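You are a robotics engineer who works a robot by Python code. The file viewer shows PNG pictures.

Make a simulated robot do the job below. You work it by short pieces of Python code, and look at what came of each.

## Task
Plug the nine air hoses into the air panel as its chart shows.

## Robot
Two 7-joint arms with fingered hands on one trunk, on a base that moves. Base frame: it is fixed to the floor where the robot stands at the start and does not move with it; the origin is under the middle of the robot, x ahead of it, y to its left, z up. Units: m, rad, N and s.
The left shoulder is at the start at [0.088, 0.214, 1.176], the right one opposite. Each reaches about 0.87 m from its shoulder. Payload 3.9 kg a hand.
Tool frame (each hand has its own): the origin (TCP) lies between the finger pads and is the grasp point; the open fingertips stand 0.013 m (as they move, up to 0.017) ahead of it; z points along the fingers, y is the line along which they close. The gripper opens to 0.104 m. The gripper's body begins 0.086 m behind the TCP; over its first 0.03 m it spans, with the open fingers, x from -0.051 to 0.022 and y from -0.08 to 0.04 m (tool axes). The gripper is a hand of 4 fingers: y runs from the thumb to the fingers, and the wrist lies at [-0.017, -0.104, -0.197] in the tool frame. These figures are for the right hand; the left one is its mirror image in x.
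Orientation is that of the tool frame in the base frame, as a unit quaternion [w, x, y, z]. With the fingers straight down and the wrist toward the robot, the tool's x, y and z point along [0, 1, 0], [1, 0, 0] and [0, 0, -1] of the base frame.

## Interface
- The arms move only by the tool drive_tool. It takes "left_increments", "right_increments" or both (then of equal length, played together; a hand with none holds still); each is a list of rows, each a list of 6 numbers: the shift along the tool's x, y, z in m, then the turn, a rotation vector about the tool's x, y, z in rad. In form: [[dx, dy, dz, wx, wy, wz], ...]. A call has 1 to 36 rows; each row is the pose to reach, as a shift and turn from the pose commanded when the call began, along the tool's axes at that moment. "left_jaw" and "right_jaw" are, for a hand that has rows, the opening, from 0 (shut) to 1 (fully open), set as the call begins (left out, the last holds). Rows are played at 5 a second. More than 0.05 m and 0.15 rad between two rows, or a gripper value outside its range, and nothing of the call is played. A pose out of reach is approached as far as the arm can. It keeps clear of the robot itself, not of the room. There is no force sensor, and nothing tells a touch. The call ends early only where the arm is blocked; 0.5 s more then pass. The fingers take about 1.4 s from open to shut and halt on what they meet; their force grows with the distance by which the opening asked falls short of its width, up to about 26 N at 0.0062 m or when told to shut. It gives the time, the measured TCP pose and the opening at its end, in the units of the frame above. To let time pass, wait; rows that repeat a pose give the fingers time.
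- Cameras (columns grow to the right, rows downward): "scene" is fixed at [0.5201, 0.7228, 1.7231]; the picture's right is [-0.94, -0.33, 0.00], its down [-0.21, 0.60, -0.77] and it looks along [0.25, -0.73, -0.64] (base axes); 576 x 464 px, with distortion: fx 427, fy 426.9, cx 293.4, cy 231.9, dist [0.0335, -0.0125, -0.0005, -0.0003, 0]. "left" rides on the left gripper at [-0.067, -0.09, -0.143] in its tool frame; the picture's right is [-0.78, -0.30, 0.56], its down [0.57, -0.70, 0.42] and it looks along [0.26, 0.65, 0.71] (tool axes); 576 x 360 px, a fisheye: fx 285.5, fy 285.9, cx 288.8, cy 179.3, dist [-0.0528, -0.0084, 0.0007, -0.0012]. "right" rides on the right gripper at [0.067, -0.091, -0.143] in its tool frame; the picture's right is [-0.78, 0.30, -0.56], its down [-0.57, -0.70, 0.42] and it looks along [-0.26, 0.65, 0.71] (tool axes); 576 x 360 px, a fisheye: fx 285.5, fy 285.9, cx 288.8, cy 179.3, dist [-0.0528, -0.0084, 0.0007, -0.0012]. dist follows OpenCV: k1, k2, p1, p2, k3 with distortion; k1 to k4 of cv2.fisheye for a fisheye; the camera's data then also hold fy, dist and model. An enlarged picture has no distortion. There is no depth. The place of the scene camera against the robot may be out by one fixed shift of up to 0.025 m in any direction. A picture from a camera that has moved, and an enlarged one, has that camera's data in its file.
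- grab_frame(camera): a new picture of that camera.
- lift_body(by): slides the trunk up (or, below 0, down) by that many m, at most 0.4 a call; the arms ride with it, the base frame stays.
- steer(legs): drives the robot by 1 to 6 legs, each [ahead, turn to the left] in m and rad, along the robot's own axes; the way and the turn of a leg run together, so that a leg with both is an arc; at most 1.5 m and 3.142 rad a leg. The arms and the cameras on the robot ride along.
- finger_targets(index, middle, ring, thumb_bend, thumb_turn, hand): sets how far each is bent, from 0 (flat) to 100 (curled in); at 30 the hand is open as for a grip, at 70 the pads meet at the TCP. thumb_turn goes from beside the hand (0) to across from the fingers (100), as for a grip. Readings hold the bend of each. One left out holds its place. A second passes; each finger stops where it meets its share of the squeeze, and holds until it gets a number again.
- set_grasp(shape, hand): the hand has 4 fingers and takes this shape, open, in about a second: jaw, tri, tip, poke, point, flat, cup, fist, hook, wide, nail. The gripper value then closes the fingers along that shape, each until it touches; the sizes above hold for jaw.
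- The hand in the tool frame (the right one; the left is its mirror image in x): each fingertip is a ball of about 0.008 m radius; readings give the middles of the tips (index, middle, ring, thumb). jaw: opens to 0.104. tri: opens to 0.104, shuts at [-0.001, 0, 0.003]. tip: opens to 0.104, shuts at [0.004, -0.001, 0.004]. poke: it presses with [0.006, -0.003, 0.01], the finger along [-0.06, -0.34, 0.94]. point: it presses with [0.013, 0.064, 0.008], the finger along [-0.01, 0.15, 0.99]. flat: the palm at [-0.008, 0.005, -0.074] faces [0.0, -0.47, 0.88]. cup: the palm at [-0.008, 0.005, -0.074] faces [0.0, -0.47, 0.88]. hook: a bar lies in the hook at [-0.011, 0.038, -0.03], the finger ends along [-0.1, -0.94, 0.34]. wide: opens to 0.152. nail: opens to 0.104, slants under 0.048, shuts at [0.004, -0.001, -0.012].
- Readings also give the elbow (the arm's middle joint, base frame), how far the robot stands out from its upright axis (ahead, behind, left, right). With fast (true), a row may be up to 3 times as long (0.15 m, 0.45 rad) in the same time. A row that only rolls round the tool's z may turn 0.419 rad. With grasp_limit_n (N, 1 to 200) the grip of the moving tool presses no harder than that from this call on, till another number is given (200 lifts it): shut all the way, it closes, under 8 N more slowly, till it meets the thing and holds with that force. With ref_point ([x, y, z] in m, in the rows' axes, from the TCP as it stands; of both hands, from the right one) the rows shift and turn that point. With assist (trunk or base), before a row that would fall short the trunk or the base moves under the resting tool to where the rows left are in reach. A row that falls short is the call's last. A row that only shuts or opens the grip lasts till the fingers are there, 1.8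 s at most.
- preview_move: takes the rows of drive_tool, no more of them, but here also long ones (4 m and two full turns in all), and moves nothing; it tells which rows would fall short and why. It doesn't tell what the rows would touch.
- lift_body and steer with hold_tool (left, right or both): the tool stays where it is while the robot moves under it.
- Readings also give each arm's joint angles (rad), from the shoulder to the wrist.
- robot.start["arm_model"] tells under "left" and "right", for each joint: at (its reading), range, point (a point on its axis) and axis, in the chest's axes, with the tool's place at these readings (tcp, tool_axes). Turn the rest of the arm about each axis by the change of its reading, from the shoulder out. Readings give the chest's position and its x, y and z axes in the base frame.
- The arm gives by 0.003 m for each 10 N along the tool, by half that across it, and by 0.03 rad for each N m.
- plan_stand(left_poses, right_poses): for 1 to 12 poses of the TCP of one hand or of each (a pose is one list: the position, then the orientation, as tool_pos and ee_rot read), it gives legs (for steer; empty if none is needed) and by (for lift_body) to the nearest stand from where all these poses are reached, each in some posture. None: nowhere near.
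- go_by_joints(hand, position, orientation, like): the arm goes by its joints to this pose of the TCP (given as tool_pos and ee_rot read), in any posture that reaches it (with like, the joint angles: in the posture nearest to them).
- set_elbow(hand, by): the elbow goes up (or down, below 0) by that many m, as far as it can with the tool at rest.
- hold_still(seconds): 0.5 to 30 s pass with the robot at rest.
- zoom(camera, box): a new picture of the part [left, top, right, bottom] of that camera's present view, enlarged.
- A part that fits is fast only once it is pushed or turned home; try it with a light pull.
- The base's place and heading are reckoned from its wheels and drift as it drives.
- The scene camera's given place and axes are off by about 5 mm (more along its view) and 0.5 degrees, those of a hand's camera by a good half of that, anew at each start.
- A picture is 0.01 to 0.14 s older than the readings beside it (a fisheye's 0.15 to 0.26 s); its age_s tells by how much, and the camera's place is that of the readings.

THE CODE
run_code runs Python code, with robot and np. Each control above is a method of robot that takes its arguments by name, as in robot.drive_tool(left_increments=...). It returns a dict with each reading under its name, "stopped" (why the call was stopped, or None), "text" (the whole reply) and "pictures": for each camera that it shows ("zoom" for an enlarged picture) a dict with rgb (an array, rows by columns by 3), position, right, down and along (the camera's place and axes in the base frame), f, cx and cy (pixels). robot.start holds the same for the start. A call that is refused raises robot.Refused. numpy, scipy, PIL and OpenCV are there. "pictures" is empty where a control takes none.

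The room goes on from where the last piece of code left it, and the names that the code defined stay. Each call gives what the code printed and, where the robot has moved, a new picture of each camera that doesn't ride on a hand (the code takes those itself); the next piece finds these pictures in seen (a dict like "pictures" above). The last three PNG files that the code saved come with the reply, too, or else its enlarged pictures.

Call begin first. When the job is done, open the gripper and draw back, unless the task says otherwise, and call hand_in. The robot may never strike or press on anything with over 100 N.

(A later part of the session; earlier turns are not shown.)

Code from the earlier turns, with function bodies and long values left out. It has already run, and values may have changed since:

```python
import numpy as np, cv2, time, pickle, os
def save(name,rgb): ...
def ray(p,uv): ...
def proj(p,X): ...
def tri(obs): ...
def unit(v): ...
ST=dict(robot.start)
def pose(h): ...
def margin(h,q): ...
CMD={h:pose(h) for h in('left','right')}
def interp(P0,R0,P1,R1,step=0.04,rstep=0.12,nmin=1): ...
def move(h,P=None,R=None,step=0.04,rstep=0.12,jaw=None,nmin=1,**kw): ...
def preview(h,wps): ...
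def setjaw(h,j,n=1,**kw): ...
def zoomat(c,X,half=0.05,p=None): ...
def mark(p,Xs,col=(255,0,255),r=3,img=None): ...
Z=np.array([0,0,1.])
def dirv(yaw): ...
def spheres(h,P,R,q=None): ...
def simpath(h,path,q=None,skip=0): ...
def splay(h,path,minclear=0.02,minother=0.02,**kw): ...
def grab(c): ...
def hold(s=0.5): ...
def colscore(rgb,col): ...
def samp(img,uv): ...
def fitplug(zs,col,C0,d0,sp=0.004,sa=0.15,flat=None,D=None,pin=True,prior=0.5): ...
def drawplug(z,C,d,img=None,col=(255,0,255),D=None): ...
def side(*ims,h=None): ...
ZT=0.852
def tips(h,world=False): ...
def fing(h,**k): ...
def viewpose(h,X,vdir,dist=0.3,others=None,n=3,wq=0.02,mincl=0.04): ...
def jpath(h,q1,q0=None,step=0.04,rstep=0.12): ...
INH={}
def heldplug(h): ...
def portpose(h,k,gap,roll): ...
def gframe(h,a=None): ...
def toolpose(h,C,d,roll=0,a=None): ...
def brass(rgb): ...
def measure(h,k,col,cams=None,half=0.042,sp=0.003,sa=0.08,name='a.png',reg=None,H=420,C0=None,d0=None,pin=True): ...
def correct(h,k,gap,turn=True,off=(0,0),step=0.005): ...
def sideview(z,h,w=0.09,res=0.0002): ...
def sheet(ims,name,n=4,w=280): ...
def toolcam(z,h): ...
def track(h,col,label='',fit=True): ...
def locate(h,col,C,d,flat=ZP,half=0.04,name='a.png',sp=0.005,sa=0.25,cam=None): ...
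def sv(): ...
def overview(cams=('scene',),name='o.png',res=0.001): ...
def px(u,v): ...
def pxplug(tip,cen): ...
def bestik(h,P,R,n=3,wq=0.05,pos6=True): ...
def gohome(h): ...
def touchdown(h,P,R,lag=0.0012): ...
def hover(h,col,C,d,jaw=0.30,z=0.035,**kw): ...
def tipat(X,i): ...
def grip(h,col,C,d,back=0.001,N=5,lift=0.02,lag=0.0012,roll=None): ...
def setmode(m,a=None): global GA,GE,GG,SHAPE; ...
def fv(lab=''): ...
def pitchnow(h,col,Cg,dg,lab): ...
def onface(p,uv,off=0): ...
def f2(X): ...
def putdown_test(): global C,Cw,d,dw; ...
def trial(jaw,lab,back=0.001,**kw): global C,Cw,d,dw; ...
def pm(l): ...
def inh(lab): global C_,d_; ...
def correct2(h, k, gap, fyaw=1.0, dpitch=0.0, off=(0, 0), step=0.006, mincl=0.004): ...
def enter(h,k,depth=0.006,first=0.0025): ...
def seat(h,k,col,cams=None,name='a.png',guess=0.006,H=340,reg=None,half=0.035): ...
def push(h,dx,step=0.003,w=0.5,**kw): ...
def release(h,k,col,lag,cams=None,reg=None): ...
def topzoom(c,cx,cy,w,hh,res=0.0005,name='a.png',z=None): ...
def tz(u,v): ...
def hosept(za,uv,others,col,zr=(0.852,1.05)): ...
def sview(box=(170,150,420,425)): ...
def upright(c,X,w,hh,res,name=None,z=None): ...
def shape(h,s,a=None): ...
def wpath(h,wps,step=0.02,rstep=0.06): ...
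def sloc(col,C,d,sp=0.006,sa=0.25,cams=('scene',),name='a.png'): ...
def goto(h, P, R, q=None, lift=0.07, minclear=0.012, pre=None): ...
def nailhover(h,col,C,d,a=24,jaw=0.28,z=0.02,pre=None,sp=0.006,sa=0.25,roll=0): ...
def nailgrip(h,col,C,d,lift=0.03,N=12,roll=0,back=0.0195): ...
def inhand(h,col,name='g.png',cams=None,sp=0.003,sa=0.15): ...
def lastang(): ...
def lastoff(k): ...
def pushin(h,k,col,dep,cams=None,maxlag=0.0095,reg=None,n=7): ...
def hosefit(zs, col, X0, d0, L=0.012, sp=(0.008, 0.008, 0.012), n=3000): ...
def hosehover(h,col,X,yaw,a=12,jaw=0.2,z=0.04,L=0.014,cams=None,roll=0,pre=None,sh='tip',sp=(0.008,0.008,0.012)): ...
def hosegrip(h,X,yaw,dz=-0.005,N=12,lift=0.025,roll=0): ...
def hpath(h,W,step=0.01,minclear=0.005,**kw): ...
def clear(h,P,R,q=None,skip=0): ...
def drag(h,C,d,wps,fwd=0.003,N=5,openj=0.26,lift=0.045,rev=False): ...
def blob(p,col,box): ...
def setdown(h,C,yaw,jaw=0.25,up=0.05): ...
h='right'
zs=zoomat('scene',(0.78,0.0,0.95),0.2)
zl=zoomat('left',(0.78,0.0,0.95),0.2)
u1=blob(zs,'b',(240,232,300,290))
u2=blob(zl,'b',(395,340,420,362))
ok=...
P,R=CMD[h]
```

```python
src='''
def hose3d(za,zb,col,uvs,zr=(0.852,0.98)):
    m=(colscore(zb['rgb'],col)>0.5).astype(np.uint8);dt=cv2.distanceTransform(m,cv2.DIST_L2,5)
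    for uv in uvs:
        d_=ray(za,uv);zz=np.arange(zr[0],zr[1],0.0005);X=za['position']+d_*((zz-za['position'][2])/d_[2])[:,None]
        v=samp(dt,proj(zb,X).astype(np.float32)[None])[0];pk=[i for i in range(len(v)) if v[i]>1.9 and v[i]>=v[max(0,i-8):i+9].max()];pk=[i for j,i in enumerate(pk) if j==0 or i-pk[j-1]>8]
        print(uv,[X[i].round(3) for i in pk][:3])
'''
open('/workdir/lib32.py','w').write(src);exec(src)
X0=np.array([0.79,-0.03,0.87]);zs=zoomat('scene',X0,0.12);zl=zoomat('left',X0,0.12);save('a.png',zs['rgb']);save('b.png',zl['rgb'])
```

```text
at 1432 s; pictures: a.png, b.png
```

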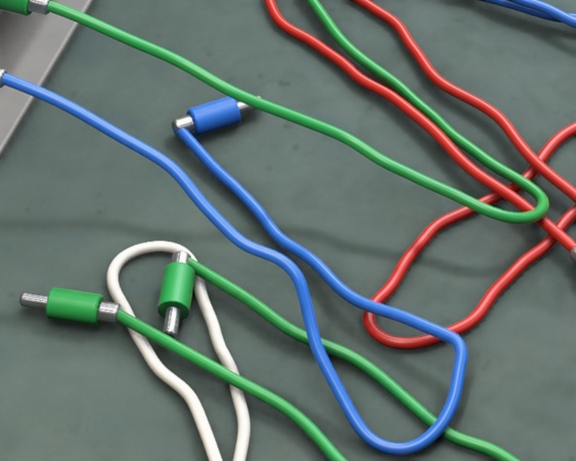

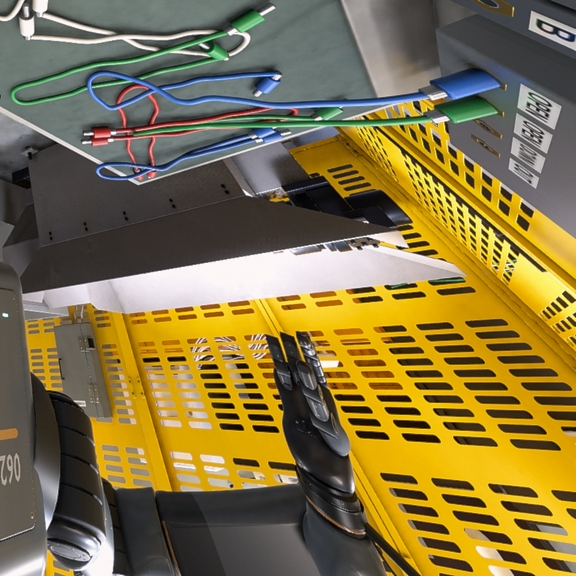

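```python
hose3d(zs,zl,'b',[(195,150),(225,180),(255,210),(285,242),(320,268),(360,300),(410,320),(457,345),(455,395),(395,447),(340,385),(305,305),(260,250),(170,165)])
```

```text
(195, 150) [array([ 0.861, -0.081,  0.857]), array([ 0.854, -0.065,  0.875]), array([ 0.841, -0.035,  0.907])]
(225, 180) [array([ 0.839, -0.071,  0.852]), array([ 0.823, -0.029,  0.898])]
(255, 210) [array([ 0.804, -0.022,  0.889]), array([0.781, 0.039, 0.957])]
(285, 242) [array([ 0.782, -0.005,  0.891]), array([0.76 , 0.057, 0.961])]
(320, 268) [array([ 0.77 , -0.025,  0.855]), array([ 0.762, -0.001,  0.882]), array([0.737, 0.074, 0.97 ])]
(360, 300) [array([ 0.744, -0.012,  0.853])]
(410, 320) [array([0.714, 0.001, 0.864]), array([0.69 , 0.092, 0.972])]
(457, 345) []
(455, 395) [array([0.681, 0.035, 0.859])]
(395, 447) [array([0.696, 0.087, 0.876])]
(340, 385) [array([0.735, 0.049, 0.861])]
(305, 305) [array([0.764, 0.016, 0.873]), array([0.761, 0.027, 0.885])]
(260, 250) [array([ 0.801, -0.021,  0.862]), array([0.789, 0.012, 0.899]), array([0.767, 0.069, 0.965])]
(170, 165) [array([ 0.863, -0.051,  0.874]), array([ 0.859, -0.042,  0.884]), array([ 0.844, -0.009,  0.92 ])]
at 1432 s; pictures: none, as the robot has not moved
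```

```python
X,d=hosehover('right','b',(0.692,0.076,0.873),62,z=0.045,cams=['right','left'],L=0.012)
```

```text
hose [0.6938 0.075  0.8801] (67.2, 33.6) score 1.5
at 1438 s; pictures: scene, a.png
```

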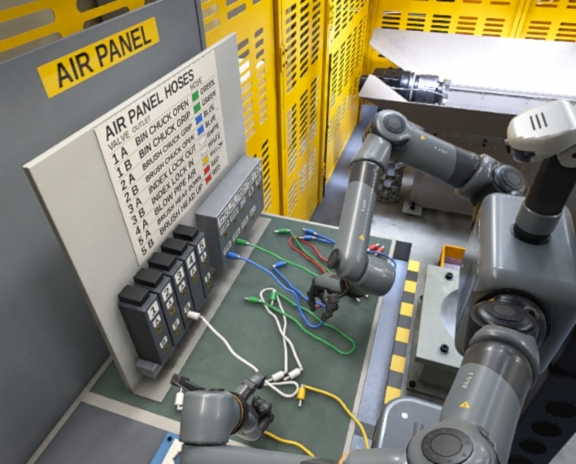

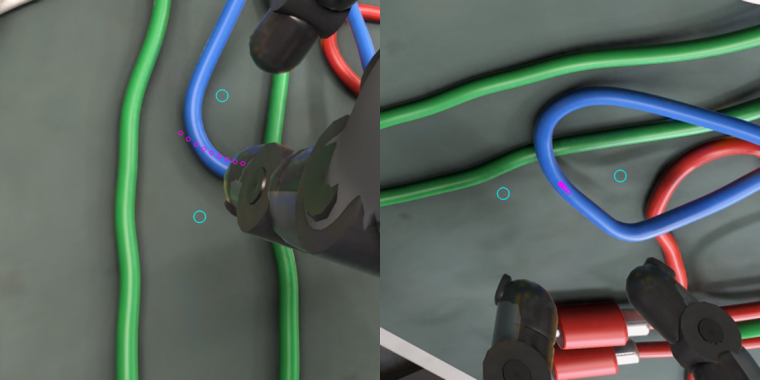

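```python
X0=np.array([0.70,0.04,0.87]);zl=zoomat('left',X0,0.06);zr=zoomat('right',X0,0.07);zs=zoomat('scene',X0,0.07)
src='''
def skel(z,col,step=28,minr=2.5):
    m=(colscore(z['rgb'],col)>0.5).astype(np.uint8);dt=cv2.distanceTransform(m,cv2.DIST_L2,5);dt=cv2.GaussianBlur(dt,(0,0),1.0);out=[];D=dt.copy();D[:4]=0;D[-4:]=0;D[:,:4]=0;D[:,-4:]=0
    D[D<cv2.dilate(dt,np.ones((3,3)))-0.45]=0
    while D.max()>minr and len(out)<60:
        v,u=np.unravel_index(D.argmax(),D.shape);out.append((int(u),int(v)));cv2.circle(D,(int(u),int(v)),step,0,-1)
    return out
def hosemap(za,others,col,zr=(0.851,0.99),step=34,name='a.png',box=None):
    DT=[]
    for z in others:
        m=(colscore(z['rgb'],col)>0.5).astype(np.uint8);DT.append(cv2.distanceTransform(m,cv2.DIST_L2,5)-cv2.distanceTransform(1-m,cv2.DIST_L2,5))
    im=za['rgb'].copy();res=[]
    for uv in skel(za,col,step):
        d_=ray(za,uv);zz=np.arange(zr[0],zr[1],0.0005);X=za['position']+d_*((zz-za['position'][2])/d_[2])[:,None];tot=0
        for z,dt in zip(others,DT):
            k=z['f']/((X-z['position'])@z['along']);tot=tot+np.clip(cv2.remap(dt,*proj(z,X).astype(np.float32).T[:,None,:],cv2.INTER_LINEAR,borderValue=-5)[0]/k,-0.003,0.003)
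        tot=cv2.GaussianBlur((tot/len(others)*1e3).astype(np.float32)[None],(0,0),2)[0]-(zz-zr[0])*6;i=tot.argmax()
        if tot[i]>0.3:
            cv2.circle(im,uv,2,(255,0,255),-1);cv2.putText(im,'%d:%d'%(len(res),(X[i,2]-ZT)*1e3),(uv[0]+7,uv[1]+4),0,0.42,(255,255,255),1,cv2.LINE_AA);res.append(X[i])
    if name: save(name,im)
    print(' '.join('%d(%d,%d,%d)'%(i,*np.round(x*1e3)) for i,x in enumerate(res)));return res
'''
open('/workdir/lib33.py','w').write(src);exec(src)
HM=hosemap(zs,[zl],'b',(0.851,0.92))
```

```text
0(686,55,851) 1(746,43,870) 2(698,70,853) 3(716,67,853) 4(768,18,895) 5(738,50,865) 6(725,61,857) 7(762,23,888) 8(756,32,879) 9(745,-13,851) 10(708,4,866) 11(693,8,868) 12(753,-9,861) 13(764,0,885)
at 1438 s; pictures: a.png
```

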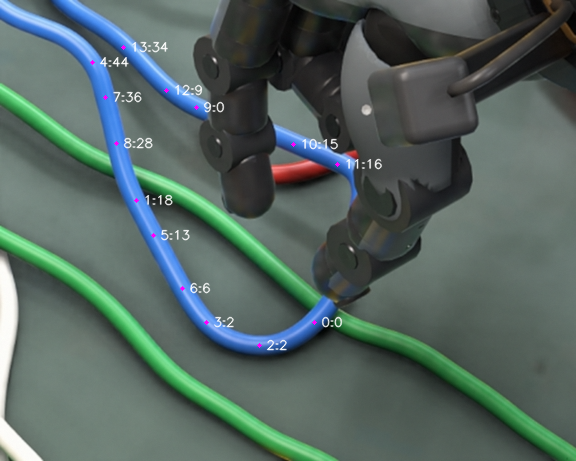

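```python
P,R=CMD[h];move(h,P+Z*0.02,R)
X,d=hosehover('right','b',(0.697,0.006,0.868),-12,z=0.04,cams=['right','left'],L=0.008,sp=(0.004,0.004,0.003))
if X is not None and np.linalg.norm(X-[0.697,0.006,0.868])<0.007:
    hosegrip(h,X,-12,dz=-0.0055,lift=0.02)
    hpath(h,[((0.675,0.07,0.91),-30,0),((0.69,0.08,1.0),-40,15),((0.72,0.06,1.085),-55,25)],0.008);hold(2)
zs=zoomat('scene',(0.78,0.0,0.95),0.2);zl=zoomat('left',(0.78,0.0,0.95),0.14);save('s.png',side(zs['rgb'],cv2.resize(zl['rgb'],(461,461))))
```

```text
hose [0.697  0.0059 0.8675] (-12.0, -1.7) score 2.5
tips [ 7.6 11.   3.8 -0.2  0.5  1.8]
moved True
at 1459 s; pictures: scene, a.png, s.png
```

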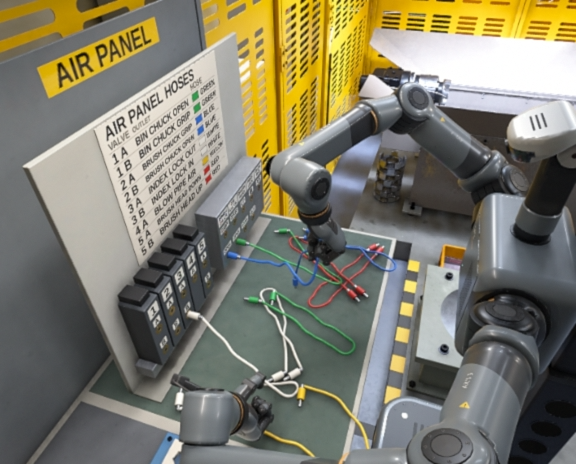

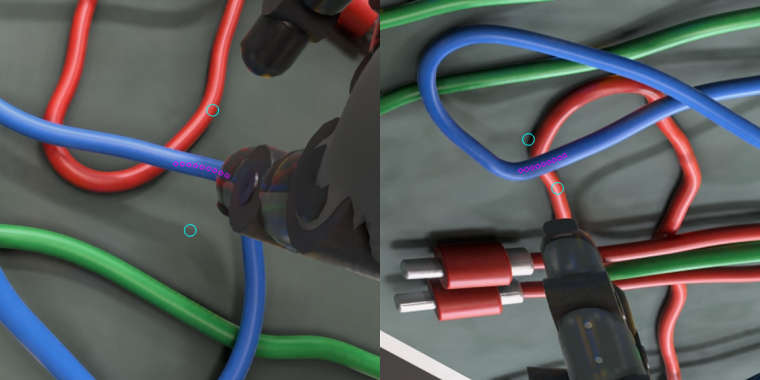

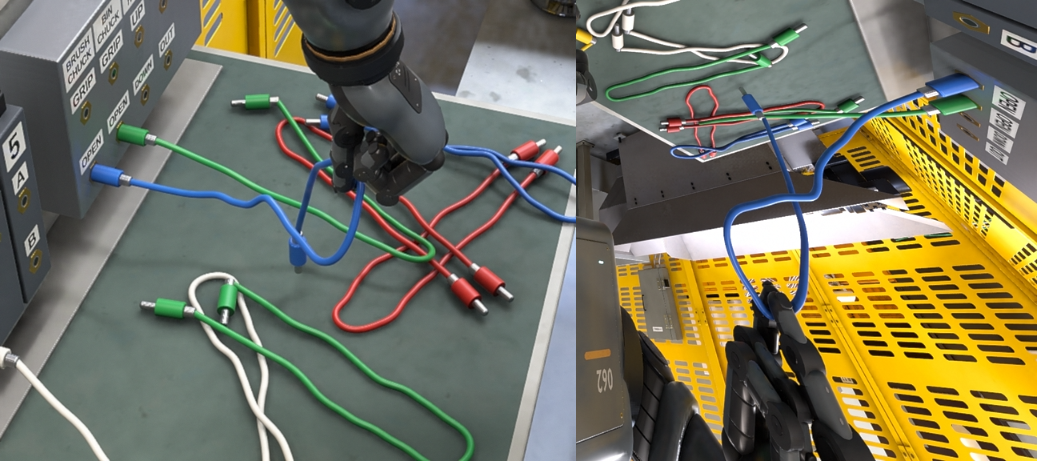

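```python
f=576/461;Cb,e=tri([(zs,(297,251)),(zl,((753-576)*f,104*f))]);T=tips(h,True).mean(0);off=Cb-T;print(Cb,e,off)
tipz=Cb[2]-0.028;G=np.array([0.805,-0.088,0])-off;G[2]=T[2]+(0.851-tipz)
print(G)
ok=hpath(h,[((G[0],G[1],G[2]+0.022),-58,25)],0.006);hold(2)
J=np.array([0.795,-0.04,0.86]);dv=dirv(100);L=0.212
W=[((G[0],G[1],G[2]+0.002),-58,25),((G[0]-0.006,G[1]+0.032,G[2]-0.014),-60,25)]
for z_,y_,r in ((1.03,-63,20),(0.98,-67,12),(0.93,-70,5),(0.897,-70,0)):
    p=J+dv*np.sqrt(L**2-(z_-0.86)**2);W.append(((p[0]-0.01,p[1],z_),y_,r))
print(np.round([w[0] for w in W],3))
ok=ok and hpath(h,W,0.007);hold()
save('s.png',side(zoomat('scene',(0.78,0.0,0.88),0.15)['rgb'],cv2.resize(zoomat('left',(0.80,-0.02,0.87),0.09)['rgb'],(461,461))));save('r.png',grab('right')['rgb'])
```

```text
[ 0.7832 -0.033   0.8909] [0.00021590112164574963, 0.000215901121645665] [ 0.0699 -0.0918 -0.191 ]
[0.7351 0.0038 1.07  ]
moved True
[[0.735 0.004 1.072]
 [0.729 0.036 1.056]
 [0.763 0.085 1.03 ]
 [0.755 0.132 0.98 ]
 [0.75  0.157 0.93 ]
 [0.749 0.166 0.897]]
NOT MOVED right hand would fall short: row 33, 34, 35, 36 (row 33: the arm would meet the robot's body; short by 0.007 m and 0.017 rad; no clear posture reaches the last pose from here; it does with the base 0.1 m ahead and 0.0 to the left; it does with the tool turned by [0.035, -0.262, 0.052] rad about the base axes; with assist the robot looks for a place from which the rows are in reach)
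right fingertips at the last pose, as now bent (base frame): [[0.74, 0.146, 0.939], [0.742, 0.176, 0.997], [0.742, 0.196, 1.001], [0.747, 0.156, 0.942]] {'err': np.float64(0.0447), 'marg': 0.03, 'clear': (0.038, (0, 0)), 'other': 0.077, 'jump': 0.43, 'q': array([ 1.72, -0.3 , -2.54,  0.12, -0.04,  1.98,  0.7 ])}
moved False
at 1468 s; pictures: scene, s.png, r.png
```

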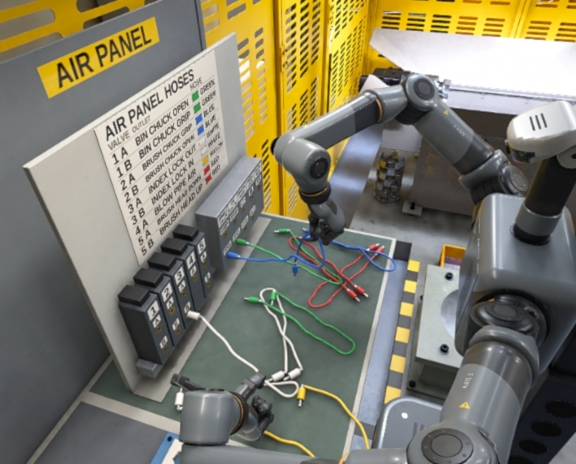

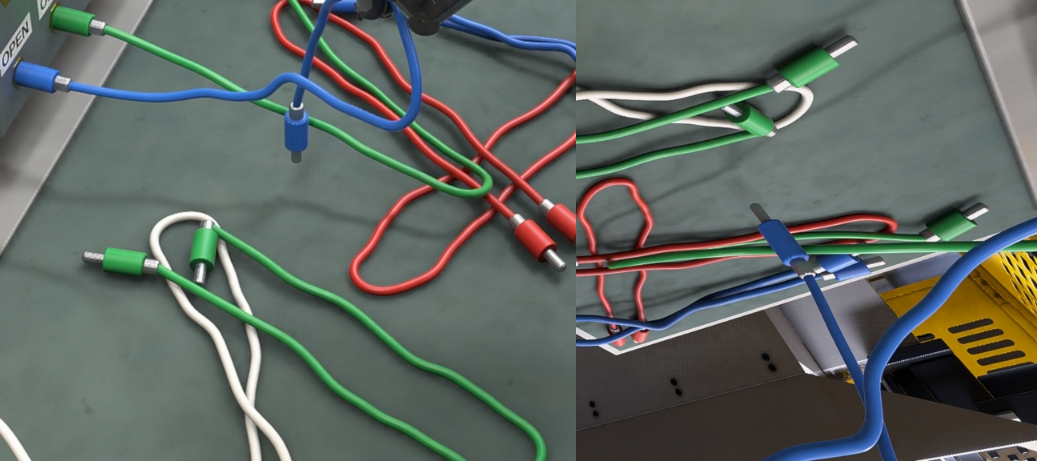

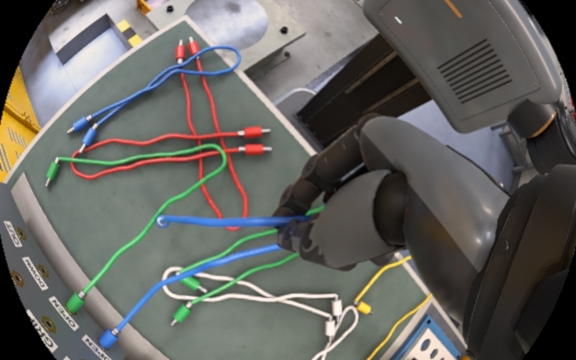

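```python
W2=[(w[0],max(w[1],-62),r) for w,r in zip(W,(27,30,34,36,36,36))]
ok=hpath(h,W2,0.007);hold()
save('s.png',side(zoomat('scene',(0.78,0.0,0.88),0.15)['rgb'],cv2.resize(zoomat('left',(0.80,-0.02,0.87),0.09)['rgb'],(461,461))));save('r.png',grab('right')['rgb'])
```

```text
moved True
at 1478 s; pictures: scene, s.png, r.png
```

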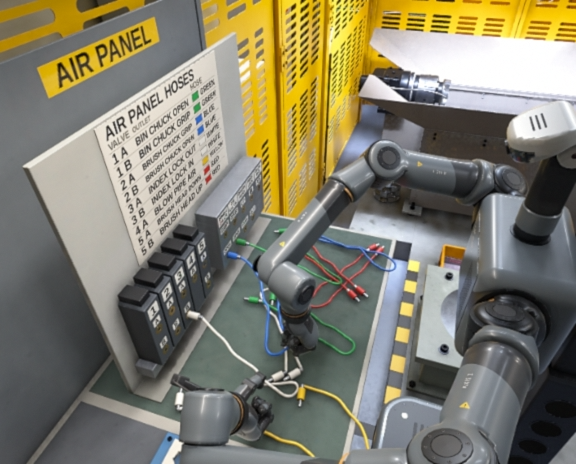

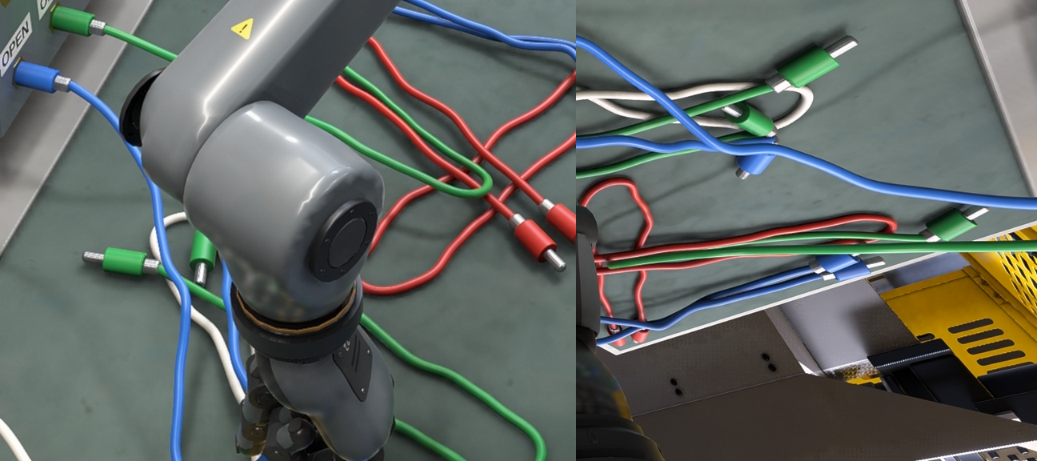

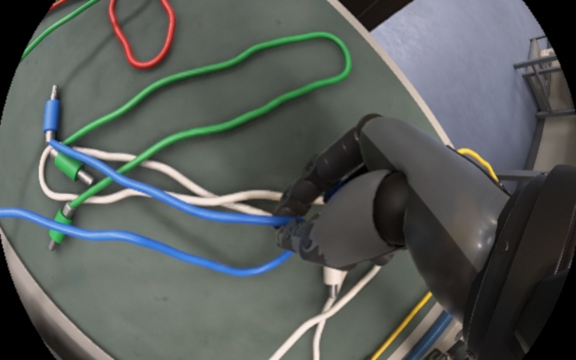

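```python
ok=hpath(h,[((0.735,0.14,0.897),-70,38),((0.735,0.135,0.886),-70,38)],0.007);hold()
save('r.png',grab('right')['rgb'])
setjaw(h,0.2);P,R=CMD[h];move(h,P+[-0.02,-0.01,0.07],R,step=0.015);move(h,P+[-0.03,-0.1,0.16],R);print(gohome(h));hold();overview()
```

```text
moved True
True
at 1489 s; pictures: scene, r.png, o.png
```

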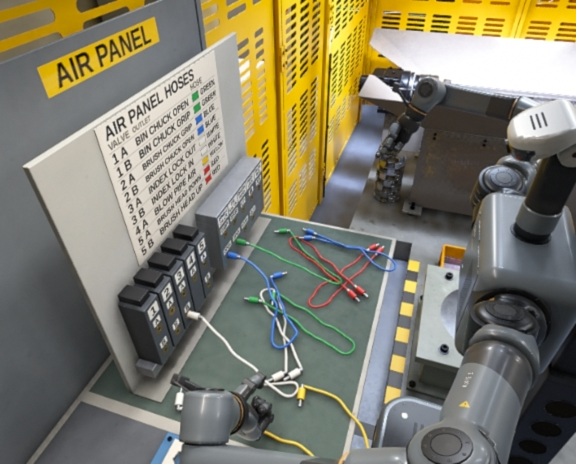

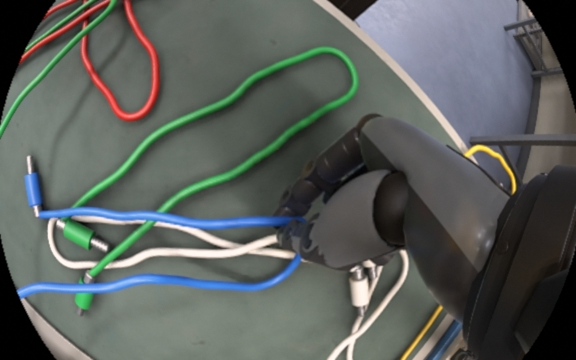

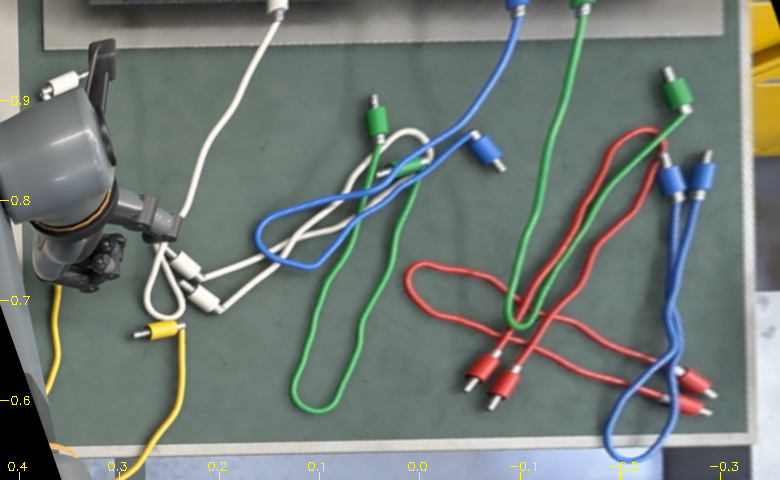

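```python
X0=np.array([0.82,0.0,0.87]);Po,Ro,qo=viewpose('right',X0,[-0.65,-0.5,0.55],0.3);print(splay('right',jpath('right',qo),minclear=0.015));hold()
zl=zoomat('left',X0,0.09);zr=zoomat('right',X0,0.08);zs=zoomat('scene',X0,0.1)
HM=hosemap(zr,[zl,zs],'b',(0.851,0.96),step=40)
```

```text
view right cost 0.002 dir [-0.65 -0.51  0.56] dist 0.29 q [ 0.95  1.23 -0.99  2.31 -1.5   0.88  1.01] P [0.636 0.013 0.952]
True
0(860,-65,859) 1(843,-55,877) 2(855,-35,864) 3(844,-18,864) 4(822,8,867) 5(786,61,872)
at 1494 s; pictures: scene, a.png
```

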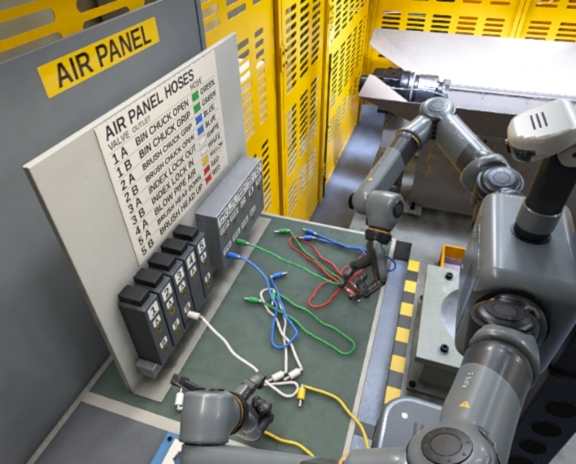

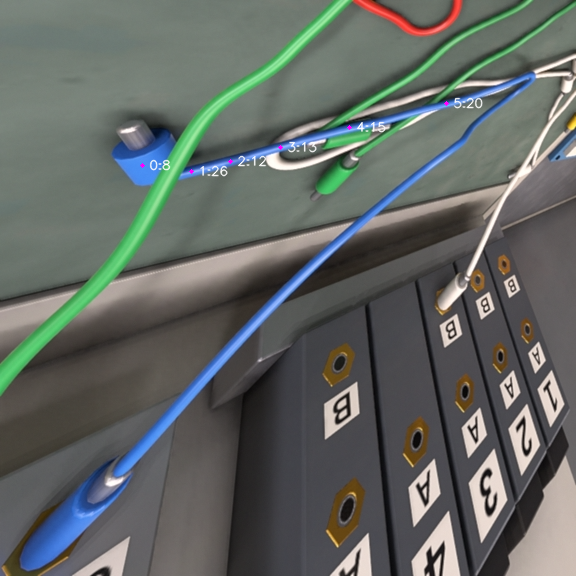

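```python
src='''
def airpose(h,C,d,U,a=24,back=0.019,deep=0.0):
    g,u,up=gframe(h,a);d=unit(d);U=unit(np.array(U,float)-d*(d@U))
    R=np.array([d,U,np.cross(d,U)]).T@np.array([u,up,np.cross(u,up)]);return np.array(C)-d*back-U*deep-R@g,R
def gap(h1,p1,q1,h2,p2,q2):
    A_=spheres(h1,*p1,q1);B_=spheres(h2,*p2,q2);return float((np.linalg.norm(A_[:,None,:3]-B_[None,:,:3],axis=2)-A_[:,None,3]-B_[None,:,3]).min())
'''
open('/workdir/lib34.py','w').write(src);exec(src)
setmode('tip',12);Xg=np.array([0.800,0.040,0.865])
for y_ in (-54,-45,-35):
    for r in (0,10):
        P,R=toolpose('right',Xg,dirv(y_),r);q=bestik('right',P,R);print(y_,r,None if q is None else (round(margin('right',q),2),clear('right',P,R,q,8)),preview('right',[(P,R)])['text'][:60].replace('\n',' '))
Cp=np.array([0.76,0.16,1.04])
for yA,rA in ((75,20),(90,20),(90,40),(105,30)):
    setmode('tip',12);pA=toolpose('right',Cp-dirv(yA)*0.08+Z*0.10,dirv(yA),rA);qA=bestik('right',*pA)
    for yU in (110,125,140):
        setmode('nail',24);pB=airpose('left',Cp,-Z,dirv(yU));qB=bestik('left',*pB)
        print(yA,rA,yU,None if qA is None else round(margin('right',qA),2),None if qB is None else (round(margin('left',qB),2),round(clear('left',*pB,qB)[0],3),qB.round(1)),None if qA is None or qB is None else round(gap('right',pA,qA,'left',pB,qB),3))
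```

```text
-54 0 None every row is in reach right fingertips at the last pose, as 
-54 10 (0.25, (0.0329534042826161, (2, 16))) every row is in reach right fingertips at the last pose, as 
-45 0 (0.03, (0.02513034739362001, (2, 16))) every row is in reach right fingertips at the last pose, as 
-45 10 (0.26, (0.04244593813579027, (2, 16))) every row is in reach right fingertips at the last pose, as 
-35 0 (0.06, (0.03844165368294265, (2, 16))) every row is in reach right fingertips at the last pose, as 
-35 10 (0.29, (0.054192929757422, (2, 16))) every row is in reach right fingertips at the last pose, as 
75 20 110 0.45 (0.6, 0.107, array([ 1.3,  1.5, -1.5,  1.7, -0. ,  1.4,  0.1])) 0.051
75 20 125 0.45 (0.62, 0.153, array([ 1.2,  1.6, -1.5,  1.9,  0.1,  1.1,  0.1])) 0.045
75 20 140 0.45 (0.5, 0.152, array([ 0.3,  1.6, -0.5,  2. , -0.2,  0.8,  0.3])) 0.041
90 20 110 0.5 (0.6, 0.107, array([ 1.3,  1.5, -1.5,  1.7, -0. ,  1.4,  0.1])) 0.057
90 20 125 0.5 (0.62, 0.153, array([ 1.2,  1.6, -1.5,  1.9,  0.1,  1.1,  0.1])) 0.051
90 20 140 0.5 (0.52, 0.152, array([ 0.3,  1.5, -0.4,  2. , -0.3,  0.8,  0.4])) 0.045
90 40 110 0.32 (0.6, 0.107, array([ 1.3,  1.5, -1.5,  1.7, -0. ,  1.4,  0.1])) 0.059
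90 40 125 0.32 (0.62, 0.153, array([ 1.2,  1.6, -1.5,  1.9,  0.1,  1.1,  0.1])) 0.053
90 40 140 0.32 (0.48, 0.153, array([ 0.4,  1.6, -0.6,  2. , -0.1,  0.8,  0.3])) 0.048
105 30 110 0.4 (0.6, 0.107, array([ 1.3,  1.5, -1.5,  1.7, -0. ,  1.4,  0.1])) 0.064
105 30 125 0.4 (0.62, 0.153, array([ 1.2,  1.6, -1.5,  1.9,  0.1,  1.1,  0.1])) 0.058
105 30 140 0.4 (0.49, 0.153, array([ 0.4,  1.6, -0.5,  2. , -0.1,  0.8,  0.3])) 0.052
at 1494 s; pictures: scene
```

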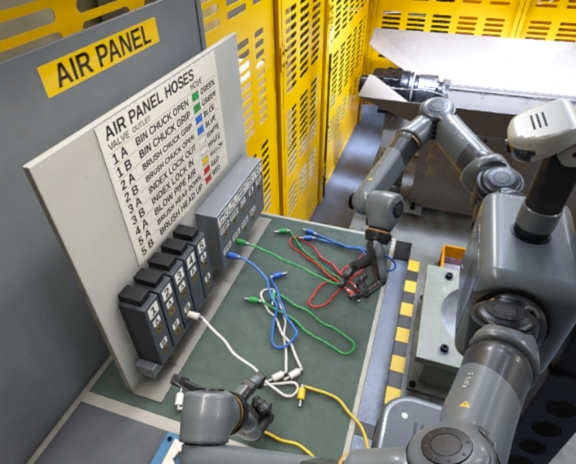

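```python
h='right';P,R=CMD[h];move(h,P+Z*0.07,R)
X,d=hosehover(h,'b',(0.800,0.040,0.870),-48,z=0.045,cams=['right','left'],L=0.015,sp=(0.004,0.004,0.003),roll=8)
```

```text
hose [0.7992 0.0393 0.8668] (-44.1, 0.5) score 2.3
at 1499 s; pictures: scene, a.png
```

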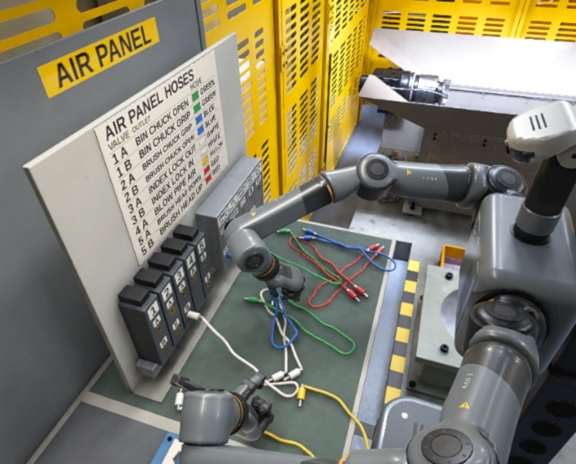

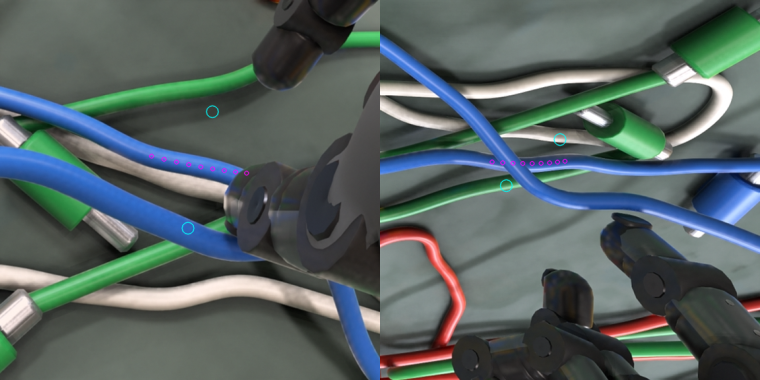

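```python
zl=zoomat('left',X,0.06);zr=zoomat('right',X,0.05)
HM=hosemap(zr,[zl],'b',(0.855,0.93),step=50);print(tips(h,True))
```

```text
0(847,10,888) 1(842,16,893) 2(836,31,905) 3(839,23,898) 4(827,38,884) 5(828,45,906) 6(823,52,904) 7(818,58,904) 8(797,106,884) 9(824,17,887) 10(837,0,891) 11(815,31,888) 12(796,92,891) 13(808,38,888) 14(826,1,864) 15(792,45,863)
[[0.7842 0.0304 0.9112]
 [0.8126 0.0542 0.9167]]
at 1499 s; pictures: a.png
```

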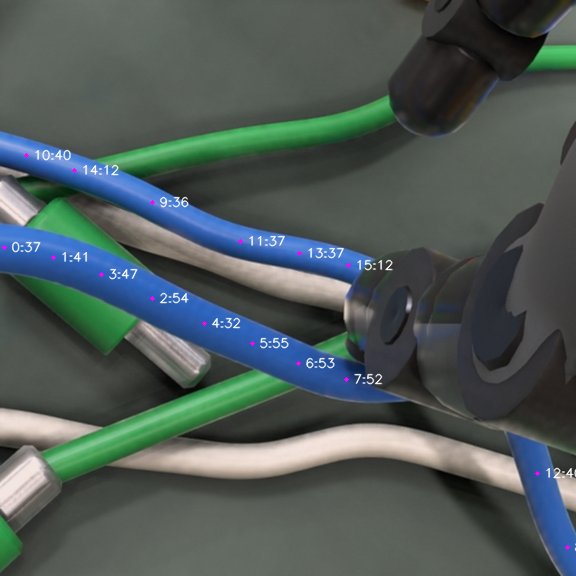

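```python
P,R=toolpose(h,(X[0],X[1],0.862),dirv(-46),4);s_=dirv(-46-90)
move(h,P+s_*0.012+Z*0.047,R,step=0.008);move(h,P+s_*0.012+Z*0.02,R,step=0.008);move(h,P+Z*0.014,R,step=0.006);move(h,P,R,step=0.006)
setjaw(h,0.0,grasp_limit_n=12);hold();move(h,P+Z*0.025+s_*0.005,R,step=0.008);hold();print(tips(h))
save('a.png',side(zoomat(h,tips(h,True).mean(0),0.06)['rgb'],zoomat('left',tips(h,True).mean(0),0.06)['rgb'],h=400))
```

```text
[[ 0.0072 -0.0004  0.0027]
 [-0.0004 -0.0121  0.0032]]
at 1506 s; pictures: scene, a.png
```

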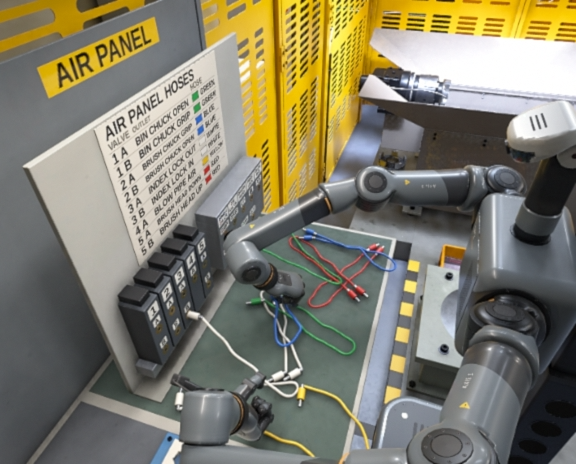

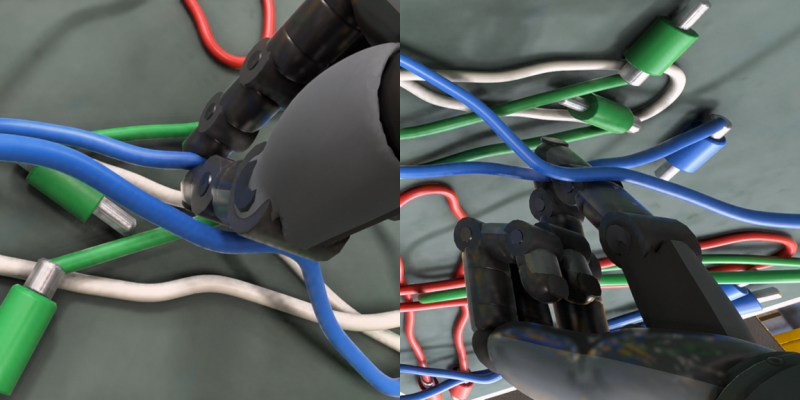

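```python
P,R=CMD['left'];move('left',P+Z*0.06,R);print(gohome('left'))
hpath(h,[((0.75,0.0,0.95),-44,10),((0.69,0.0,1.07),-35,20),((0.68,0.01,1.19),-10,35),((0.70,0.04,1.21),40,35),((0.75,0.07,1.17),90,28)],0.012);hold(2)
zs=zoomat('scene',(0.76,0.08,1.05),0.2);save('s.png',zs['rgb']);save('r.png',grab('right')['rgb'])
```

```text
True
moved True
at 1525 s; pictures: scene, s.png, r.png
```

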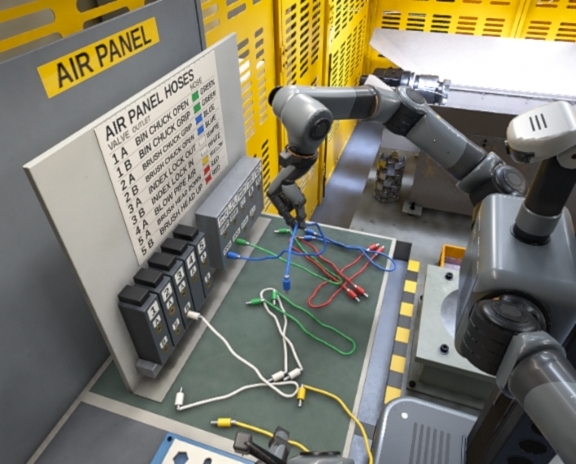

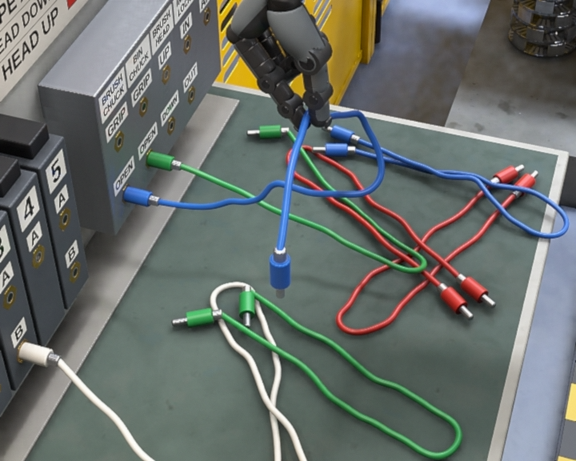

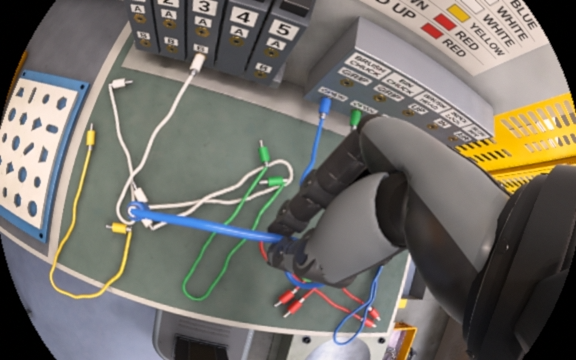

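```python
pr=grab('right');Cp,e=tri([(zs,(280,272)),(pr,(138,210))]);print(Cp,e)
DN=unit([1e-4,0,-1])
z1=zoomat('scene',Cp,0.045);z2=zoomat('right',Cp,0.045);Cp,dp,s=fitplug([z1,z2],'b',Cp,DN,0.005,0.04);print(Cp,dp,s)
h='left';shape(h,'nail',24);setjaw(h,0.30);U=dirv(122)
P,R=airpose(h,Cp,-Z,U,24);q=bestik(h,P+U*0.12,R);print(q)
path=jpath(h,q);path+=interp(*path[-1],P+U*0.06,R,0.02);print(splay(h,path,minclear=0.015));hold()
z3=zoomat(h,Cp,0.05);z2=zoomat('right',Cp,0.07);T=tips(h,True)
C1,d1,s=fitplug([z3],'b',Cp,DN,0.005,0.04);print('left only',C1,d1,s);C2,d2,s=fitplug([z3,z2],'b',Cp,DN,0.005,0.04);print('both',C2,d2,s)
save('a.png',side(drawplug(z3,C2,d2),mark(z2,T,(0,255,255),5,drawplug(z2,C2,d2)),h=400))
```

```text
[0.7327 0.1761 1.1033] [0.001934103974756934, 0.0019341039747567549]
[0.7316 0.1733 1.1025] [-0.0081  0.0382 -0.9992] 29.518264651298523
[ 1.1744  2.058  -1.4668  1.9535  0.0671  1.5069  0.0733]
True
left only [0.7338 0.1689 1.1081] [-0.0049  0.0331 -0.9994] 54.12316718697548
both [0.734  0.1746 1.1083] [-0.0625  0.012  -0.998 ] 30.37127810716629
at 1535 s; pictures: scene, a.png
```

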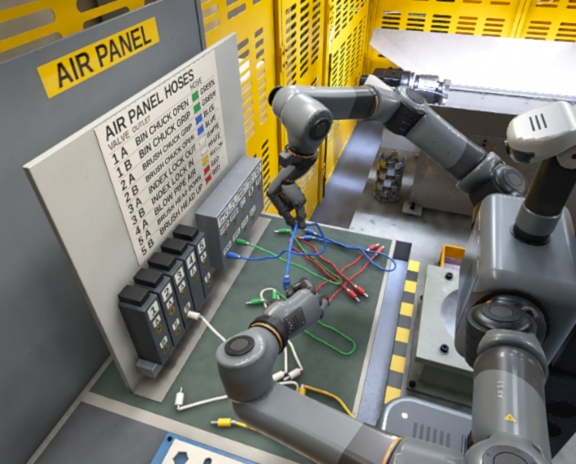

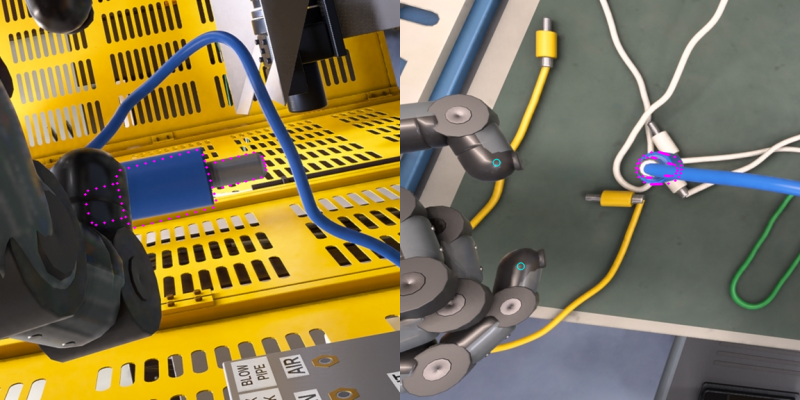

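```python
src='''
def airloc(h,col,Cp,cams,n=2,name='a.png',sp=0.004,w=0.6):
    out=[]
    for i in range(n):
        if i: hold(w)
        zs=[zoomat(c,Cp,0.05) for c in cams];C,d,s=fitplug(zs,col,Cp,DN,sp,0.03);out.append(C);P,R=pose(h);print(' plug',C,d.round(2),'%.0f'%s,'in tool',(R.T@(C-P)*1e3).round(1))
    T=tips(h,True);save(name,side(*[mark(z,T,(0,255,255),5,drawplug(z,C,d)) for z in zs],h=400));return np.mean(out,0)
'''
open('/workdir/lib35.py','w').write(src);exec(src)
print(pose('right')[0],CMD['right'][0]);Cp=np.array([0.734,0.173,1.107])
P,R=airpose(h,Cp,-Z,U,24);move(h,P+U*0.025,R,step=0.012);hold()
Cp=airloc(h,'b',Cp,['left','right'],3)
```

```text
[0.7511 0.0646 1.1717] [0.7509 0.0654 1.1719]
 plug [0.7338 0.175  1.1078] [-0.05  0.04 -1.  ] 36 in tool [-11.4  -2.6  15.6]
 plug [0.734  0.175  1.1077] [-0.04  0.03 -1.  ] 35 in tool [-11.5  -2.8  15.7]
 plug [0.7341 0.1749 1.1077] [-0.04  0.03 -1.  ] 35 in tool [-11.4  -2.8  15.9]
at 1540 s; pictures: scene, a.png
```

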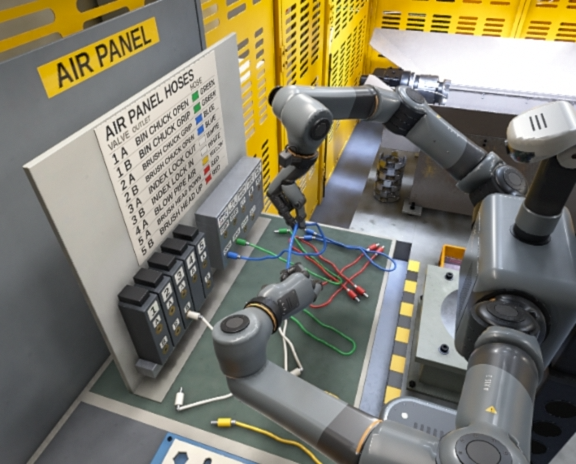

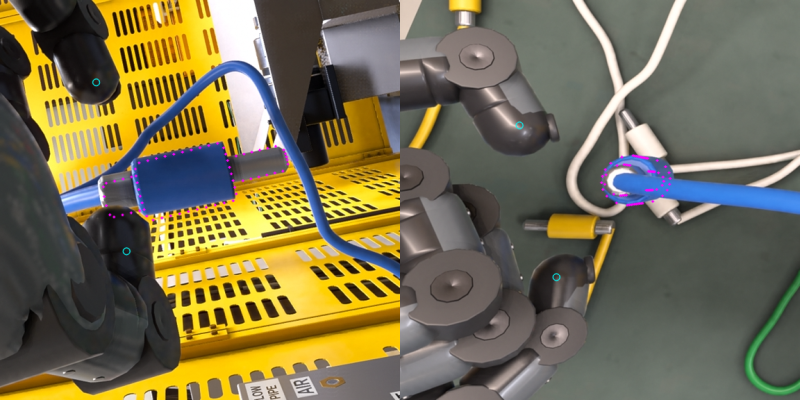

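```python
P,R=airpose(h,Cp,-Z,U,24,back=0.0185,deep=0.0005);move(h,P,R,step=0.008);hold()
z2=zoomat('right',Cp,0.045);z3=zoomat('left',Cp,0.045)
setjaw(h,0.0,grasp_limit_n=12);hold();P1,R1=pose(h);INH[h]=(R1.T@(Cp-P1),R1.T@DN);print('w',ST[h+'_gripper_width'])
inhand(h,'b','g.png',cams=['left','right']);save('a.png',side(z3['rgb'],z2['rgb'],h=320))
```

```text
w 0.0026
inhand [-14.8  -5.5  -0.8] [-0.9  -0.25  0.36] score 21 tips [ -8.2   6.  -12.1   1.6 -12.3 -13.2]
at 1545 s; pictures: scene, g.png, a.png
```

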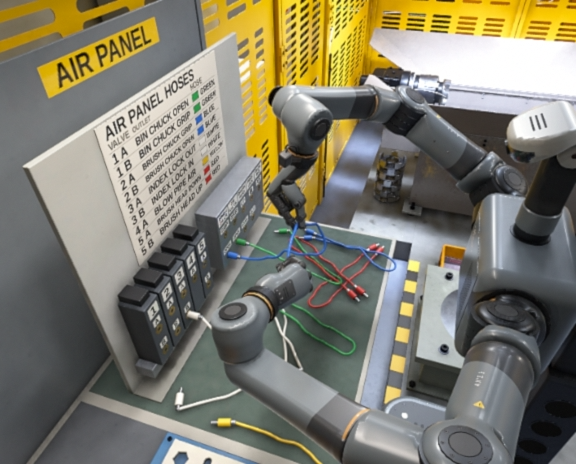

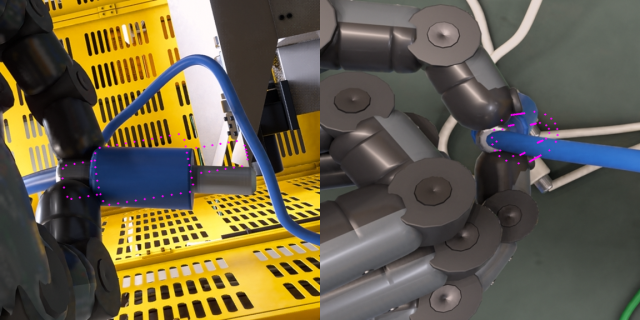

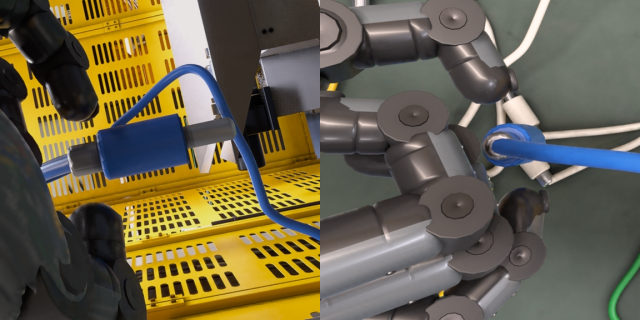

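```python
setjaw('right',0.3);P,R=CMD['right'];move('right',P+[0.0,-0.03,0.05],R,step=0.015);move('right',P+[0.0,-0.12,0.07],R)
P1,R1=toolpose(h,(0.76,0.20,1.07),dirv(0),35)
path=interp(*CMD[h],P1,R1,0.02,0.09);print(simpath(h,path));print(splay(h,path,minclear=0.02));hold(1)
INH[h]=(np.array([-0.02,-0.007,-0.003]),unit([-0.88,-0.25,0.36]));inhand(h,'b','g.png',cams=['left'],sp=0.004,sa=0.2)
Po,Ro,qo=viewpose('right',heldplug(h)[0],[-0.1,-0.9,0.35],0.33);print(splay('right',jpath('right',qo),minclear=0.015));hold()
inhand(h,'b','g.png',cams=['left','right'],sp=0.004,sa=0.15)
```

```text
{'err': np.float64(0.0), 'marg': 0.43, 'clear': (0.153, (2, 12)), 'other': 0.187, 'jump': 0.09, 'q': array([ 1.73,  1.56, -1.44,  1.99, -1.38,  1.5 , -0.39])}
True
inhand [-15.5 -11.8  -5.6] [-0.84 -0.45  0.29] score 43 tips [ -7.6   4.7 -13.    0.4 -14.3 -12.9]
view right cost 0.001 dir [-0.1  -0.93  0.36] dist 0.33 q [ 0.85  1.3  -0.73  2.02 -1.23  1.03 -1.53] P [ 0.708 -0.022  1.038]
True
inhand [-17.6 -12.7  -6.6] [-0.84 -0.41  0.35] score 40 tips [ -7.6   4.7 -13.    0.4 -14.3 -12.9]
at 1558 s; pictures: scene, g.png
```

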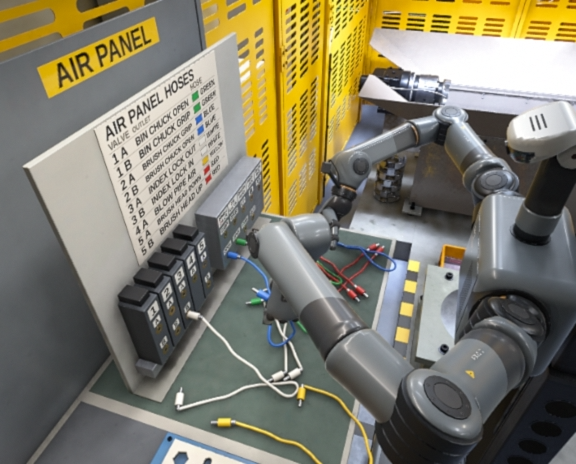

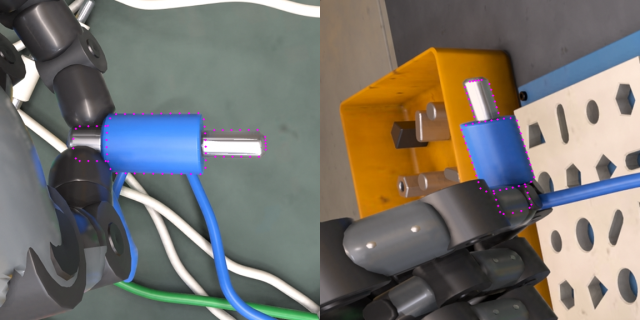

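```python
print({k:v for k,v in ST.items() if k.startswith('left') and ('bend' in k or 'finger' in k or 'thumb' in k)})
fing(h,thumb_turn=93);hold(2.5);print(tips(h).ravel())
INH[h]=(np.array([-0.022,-0.007,-0.005]),unit([-0.92,-0.15,0.33]));inhand(h,'b','g.png',cams=['left','right'],sp=0.004,sa=0.2)
for r in (27,45,65):
    P,R=portpose(h,'2B',-0.0157,r);q=bestik(h,P,R);print(r,None if q is None else (margin(h,q),clear(h,P,R,q)),spheres(h,P,R)[12])
```

```text
{'left_bend': [76.0, 100.0, 100.0, 50.0, 100.0], 'left_fingertips': [[-0.0076, 0.0047, -0.013], [0.011, -0.002, -0.0575], [0.0302, -0.0039, -0.0639], [0.0004, -0.0143, -0.0129]]}
[-0.0076  0.0054 -0.0113 -0.0056 -0.0144 -0.0115]
inhand [-23.   -5.7  -7.2] [-0.97 -0.06  0.25] score 37 tips [ -7.6   5.4 -11.3  -5.6 -14.4 -11.5]
27 (0.7157884977492208, (-0.012857795528009676, (2, 12))) [0.968  0.2481 1.1267 0.02  ]
45 (0.7941404776340775, (-0.017552270675089784, (2, 12))) [0.9668 0.3034 1.1198 0.02  ]
65 (0.8841066401976199, (0.008803229887969072, (2, 12))) [0.9656 0.3588 1.0925 0.02  ]
at 1562 s; pictures: scene, g.png
```

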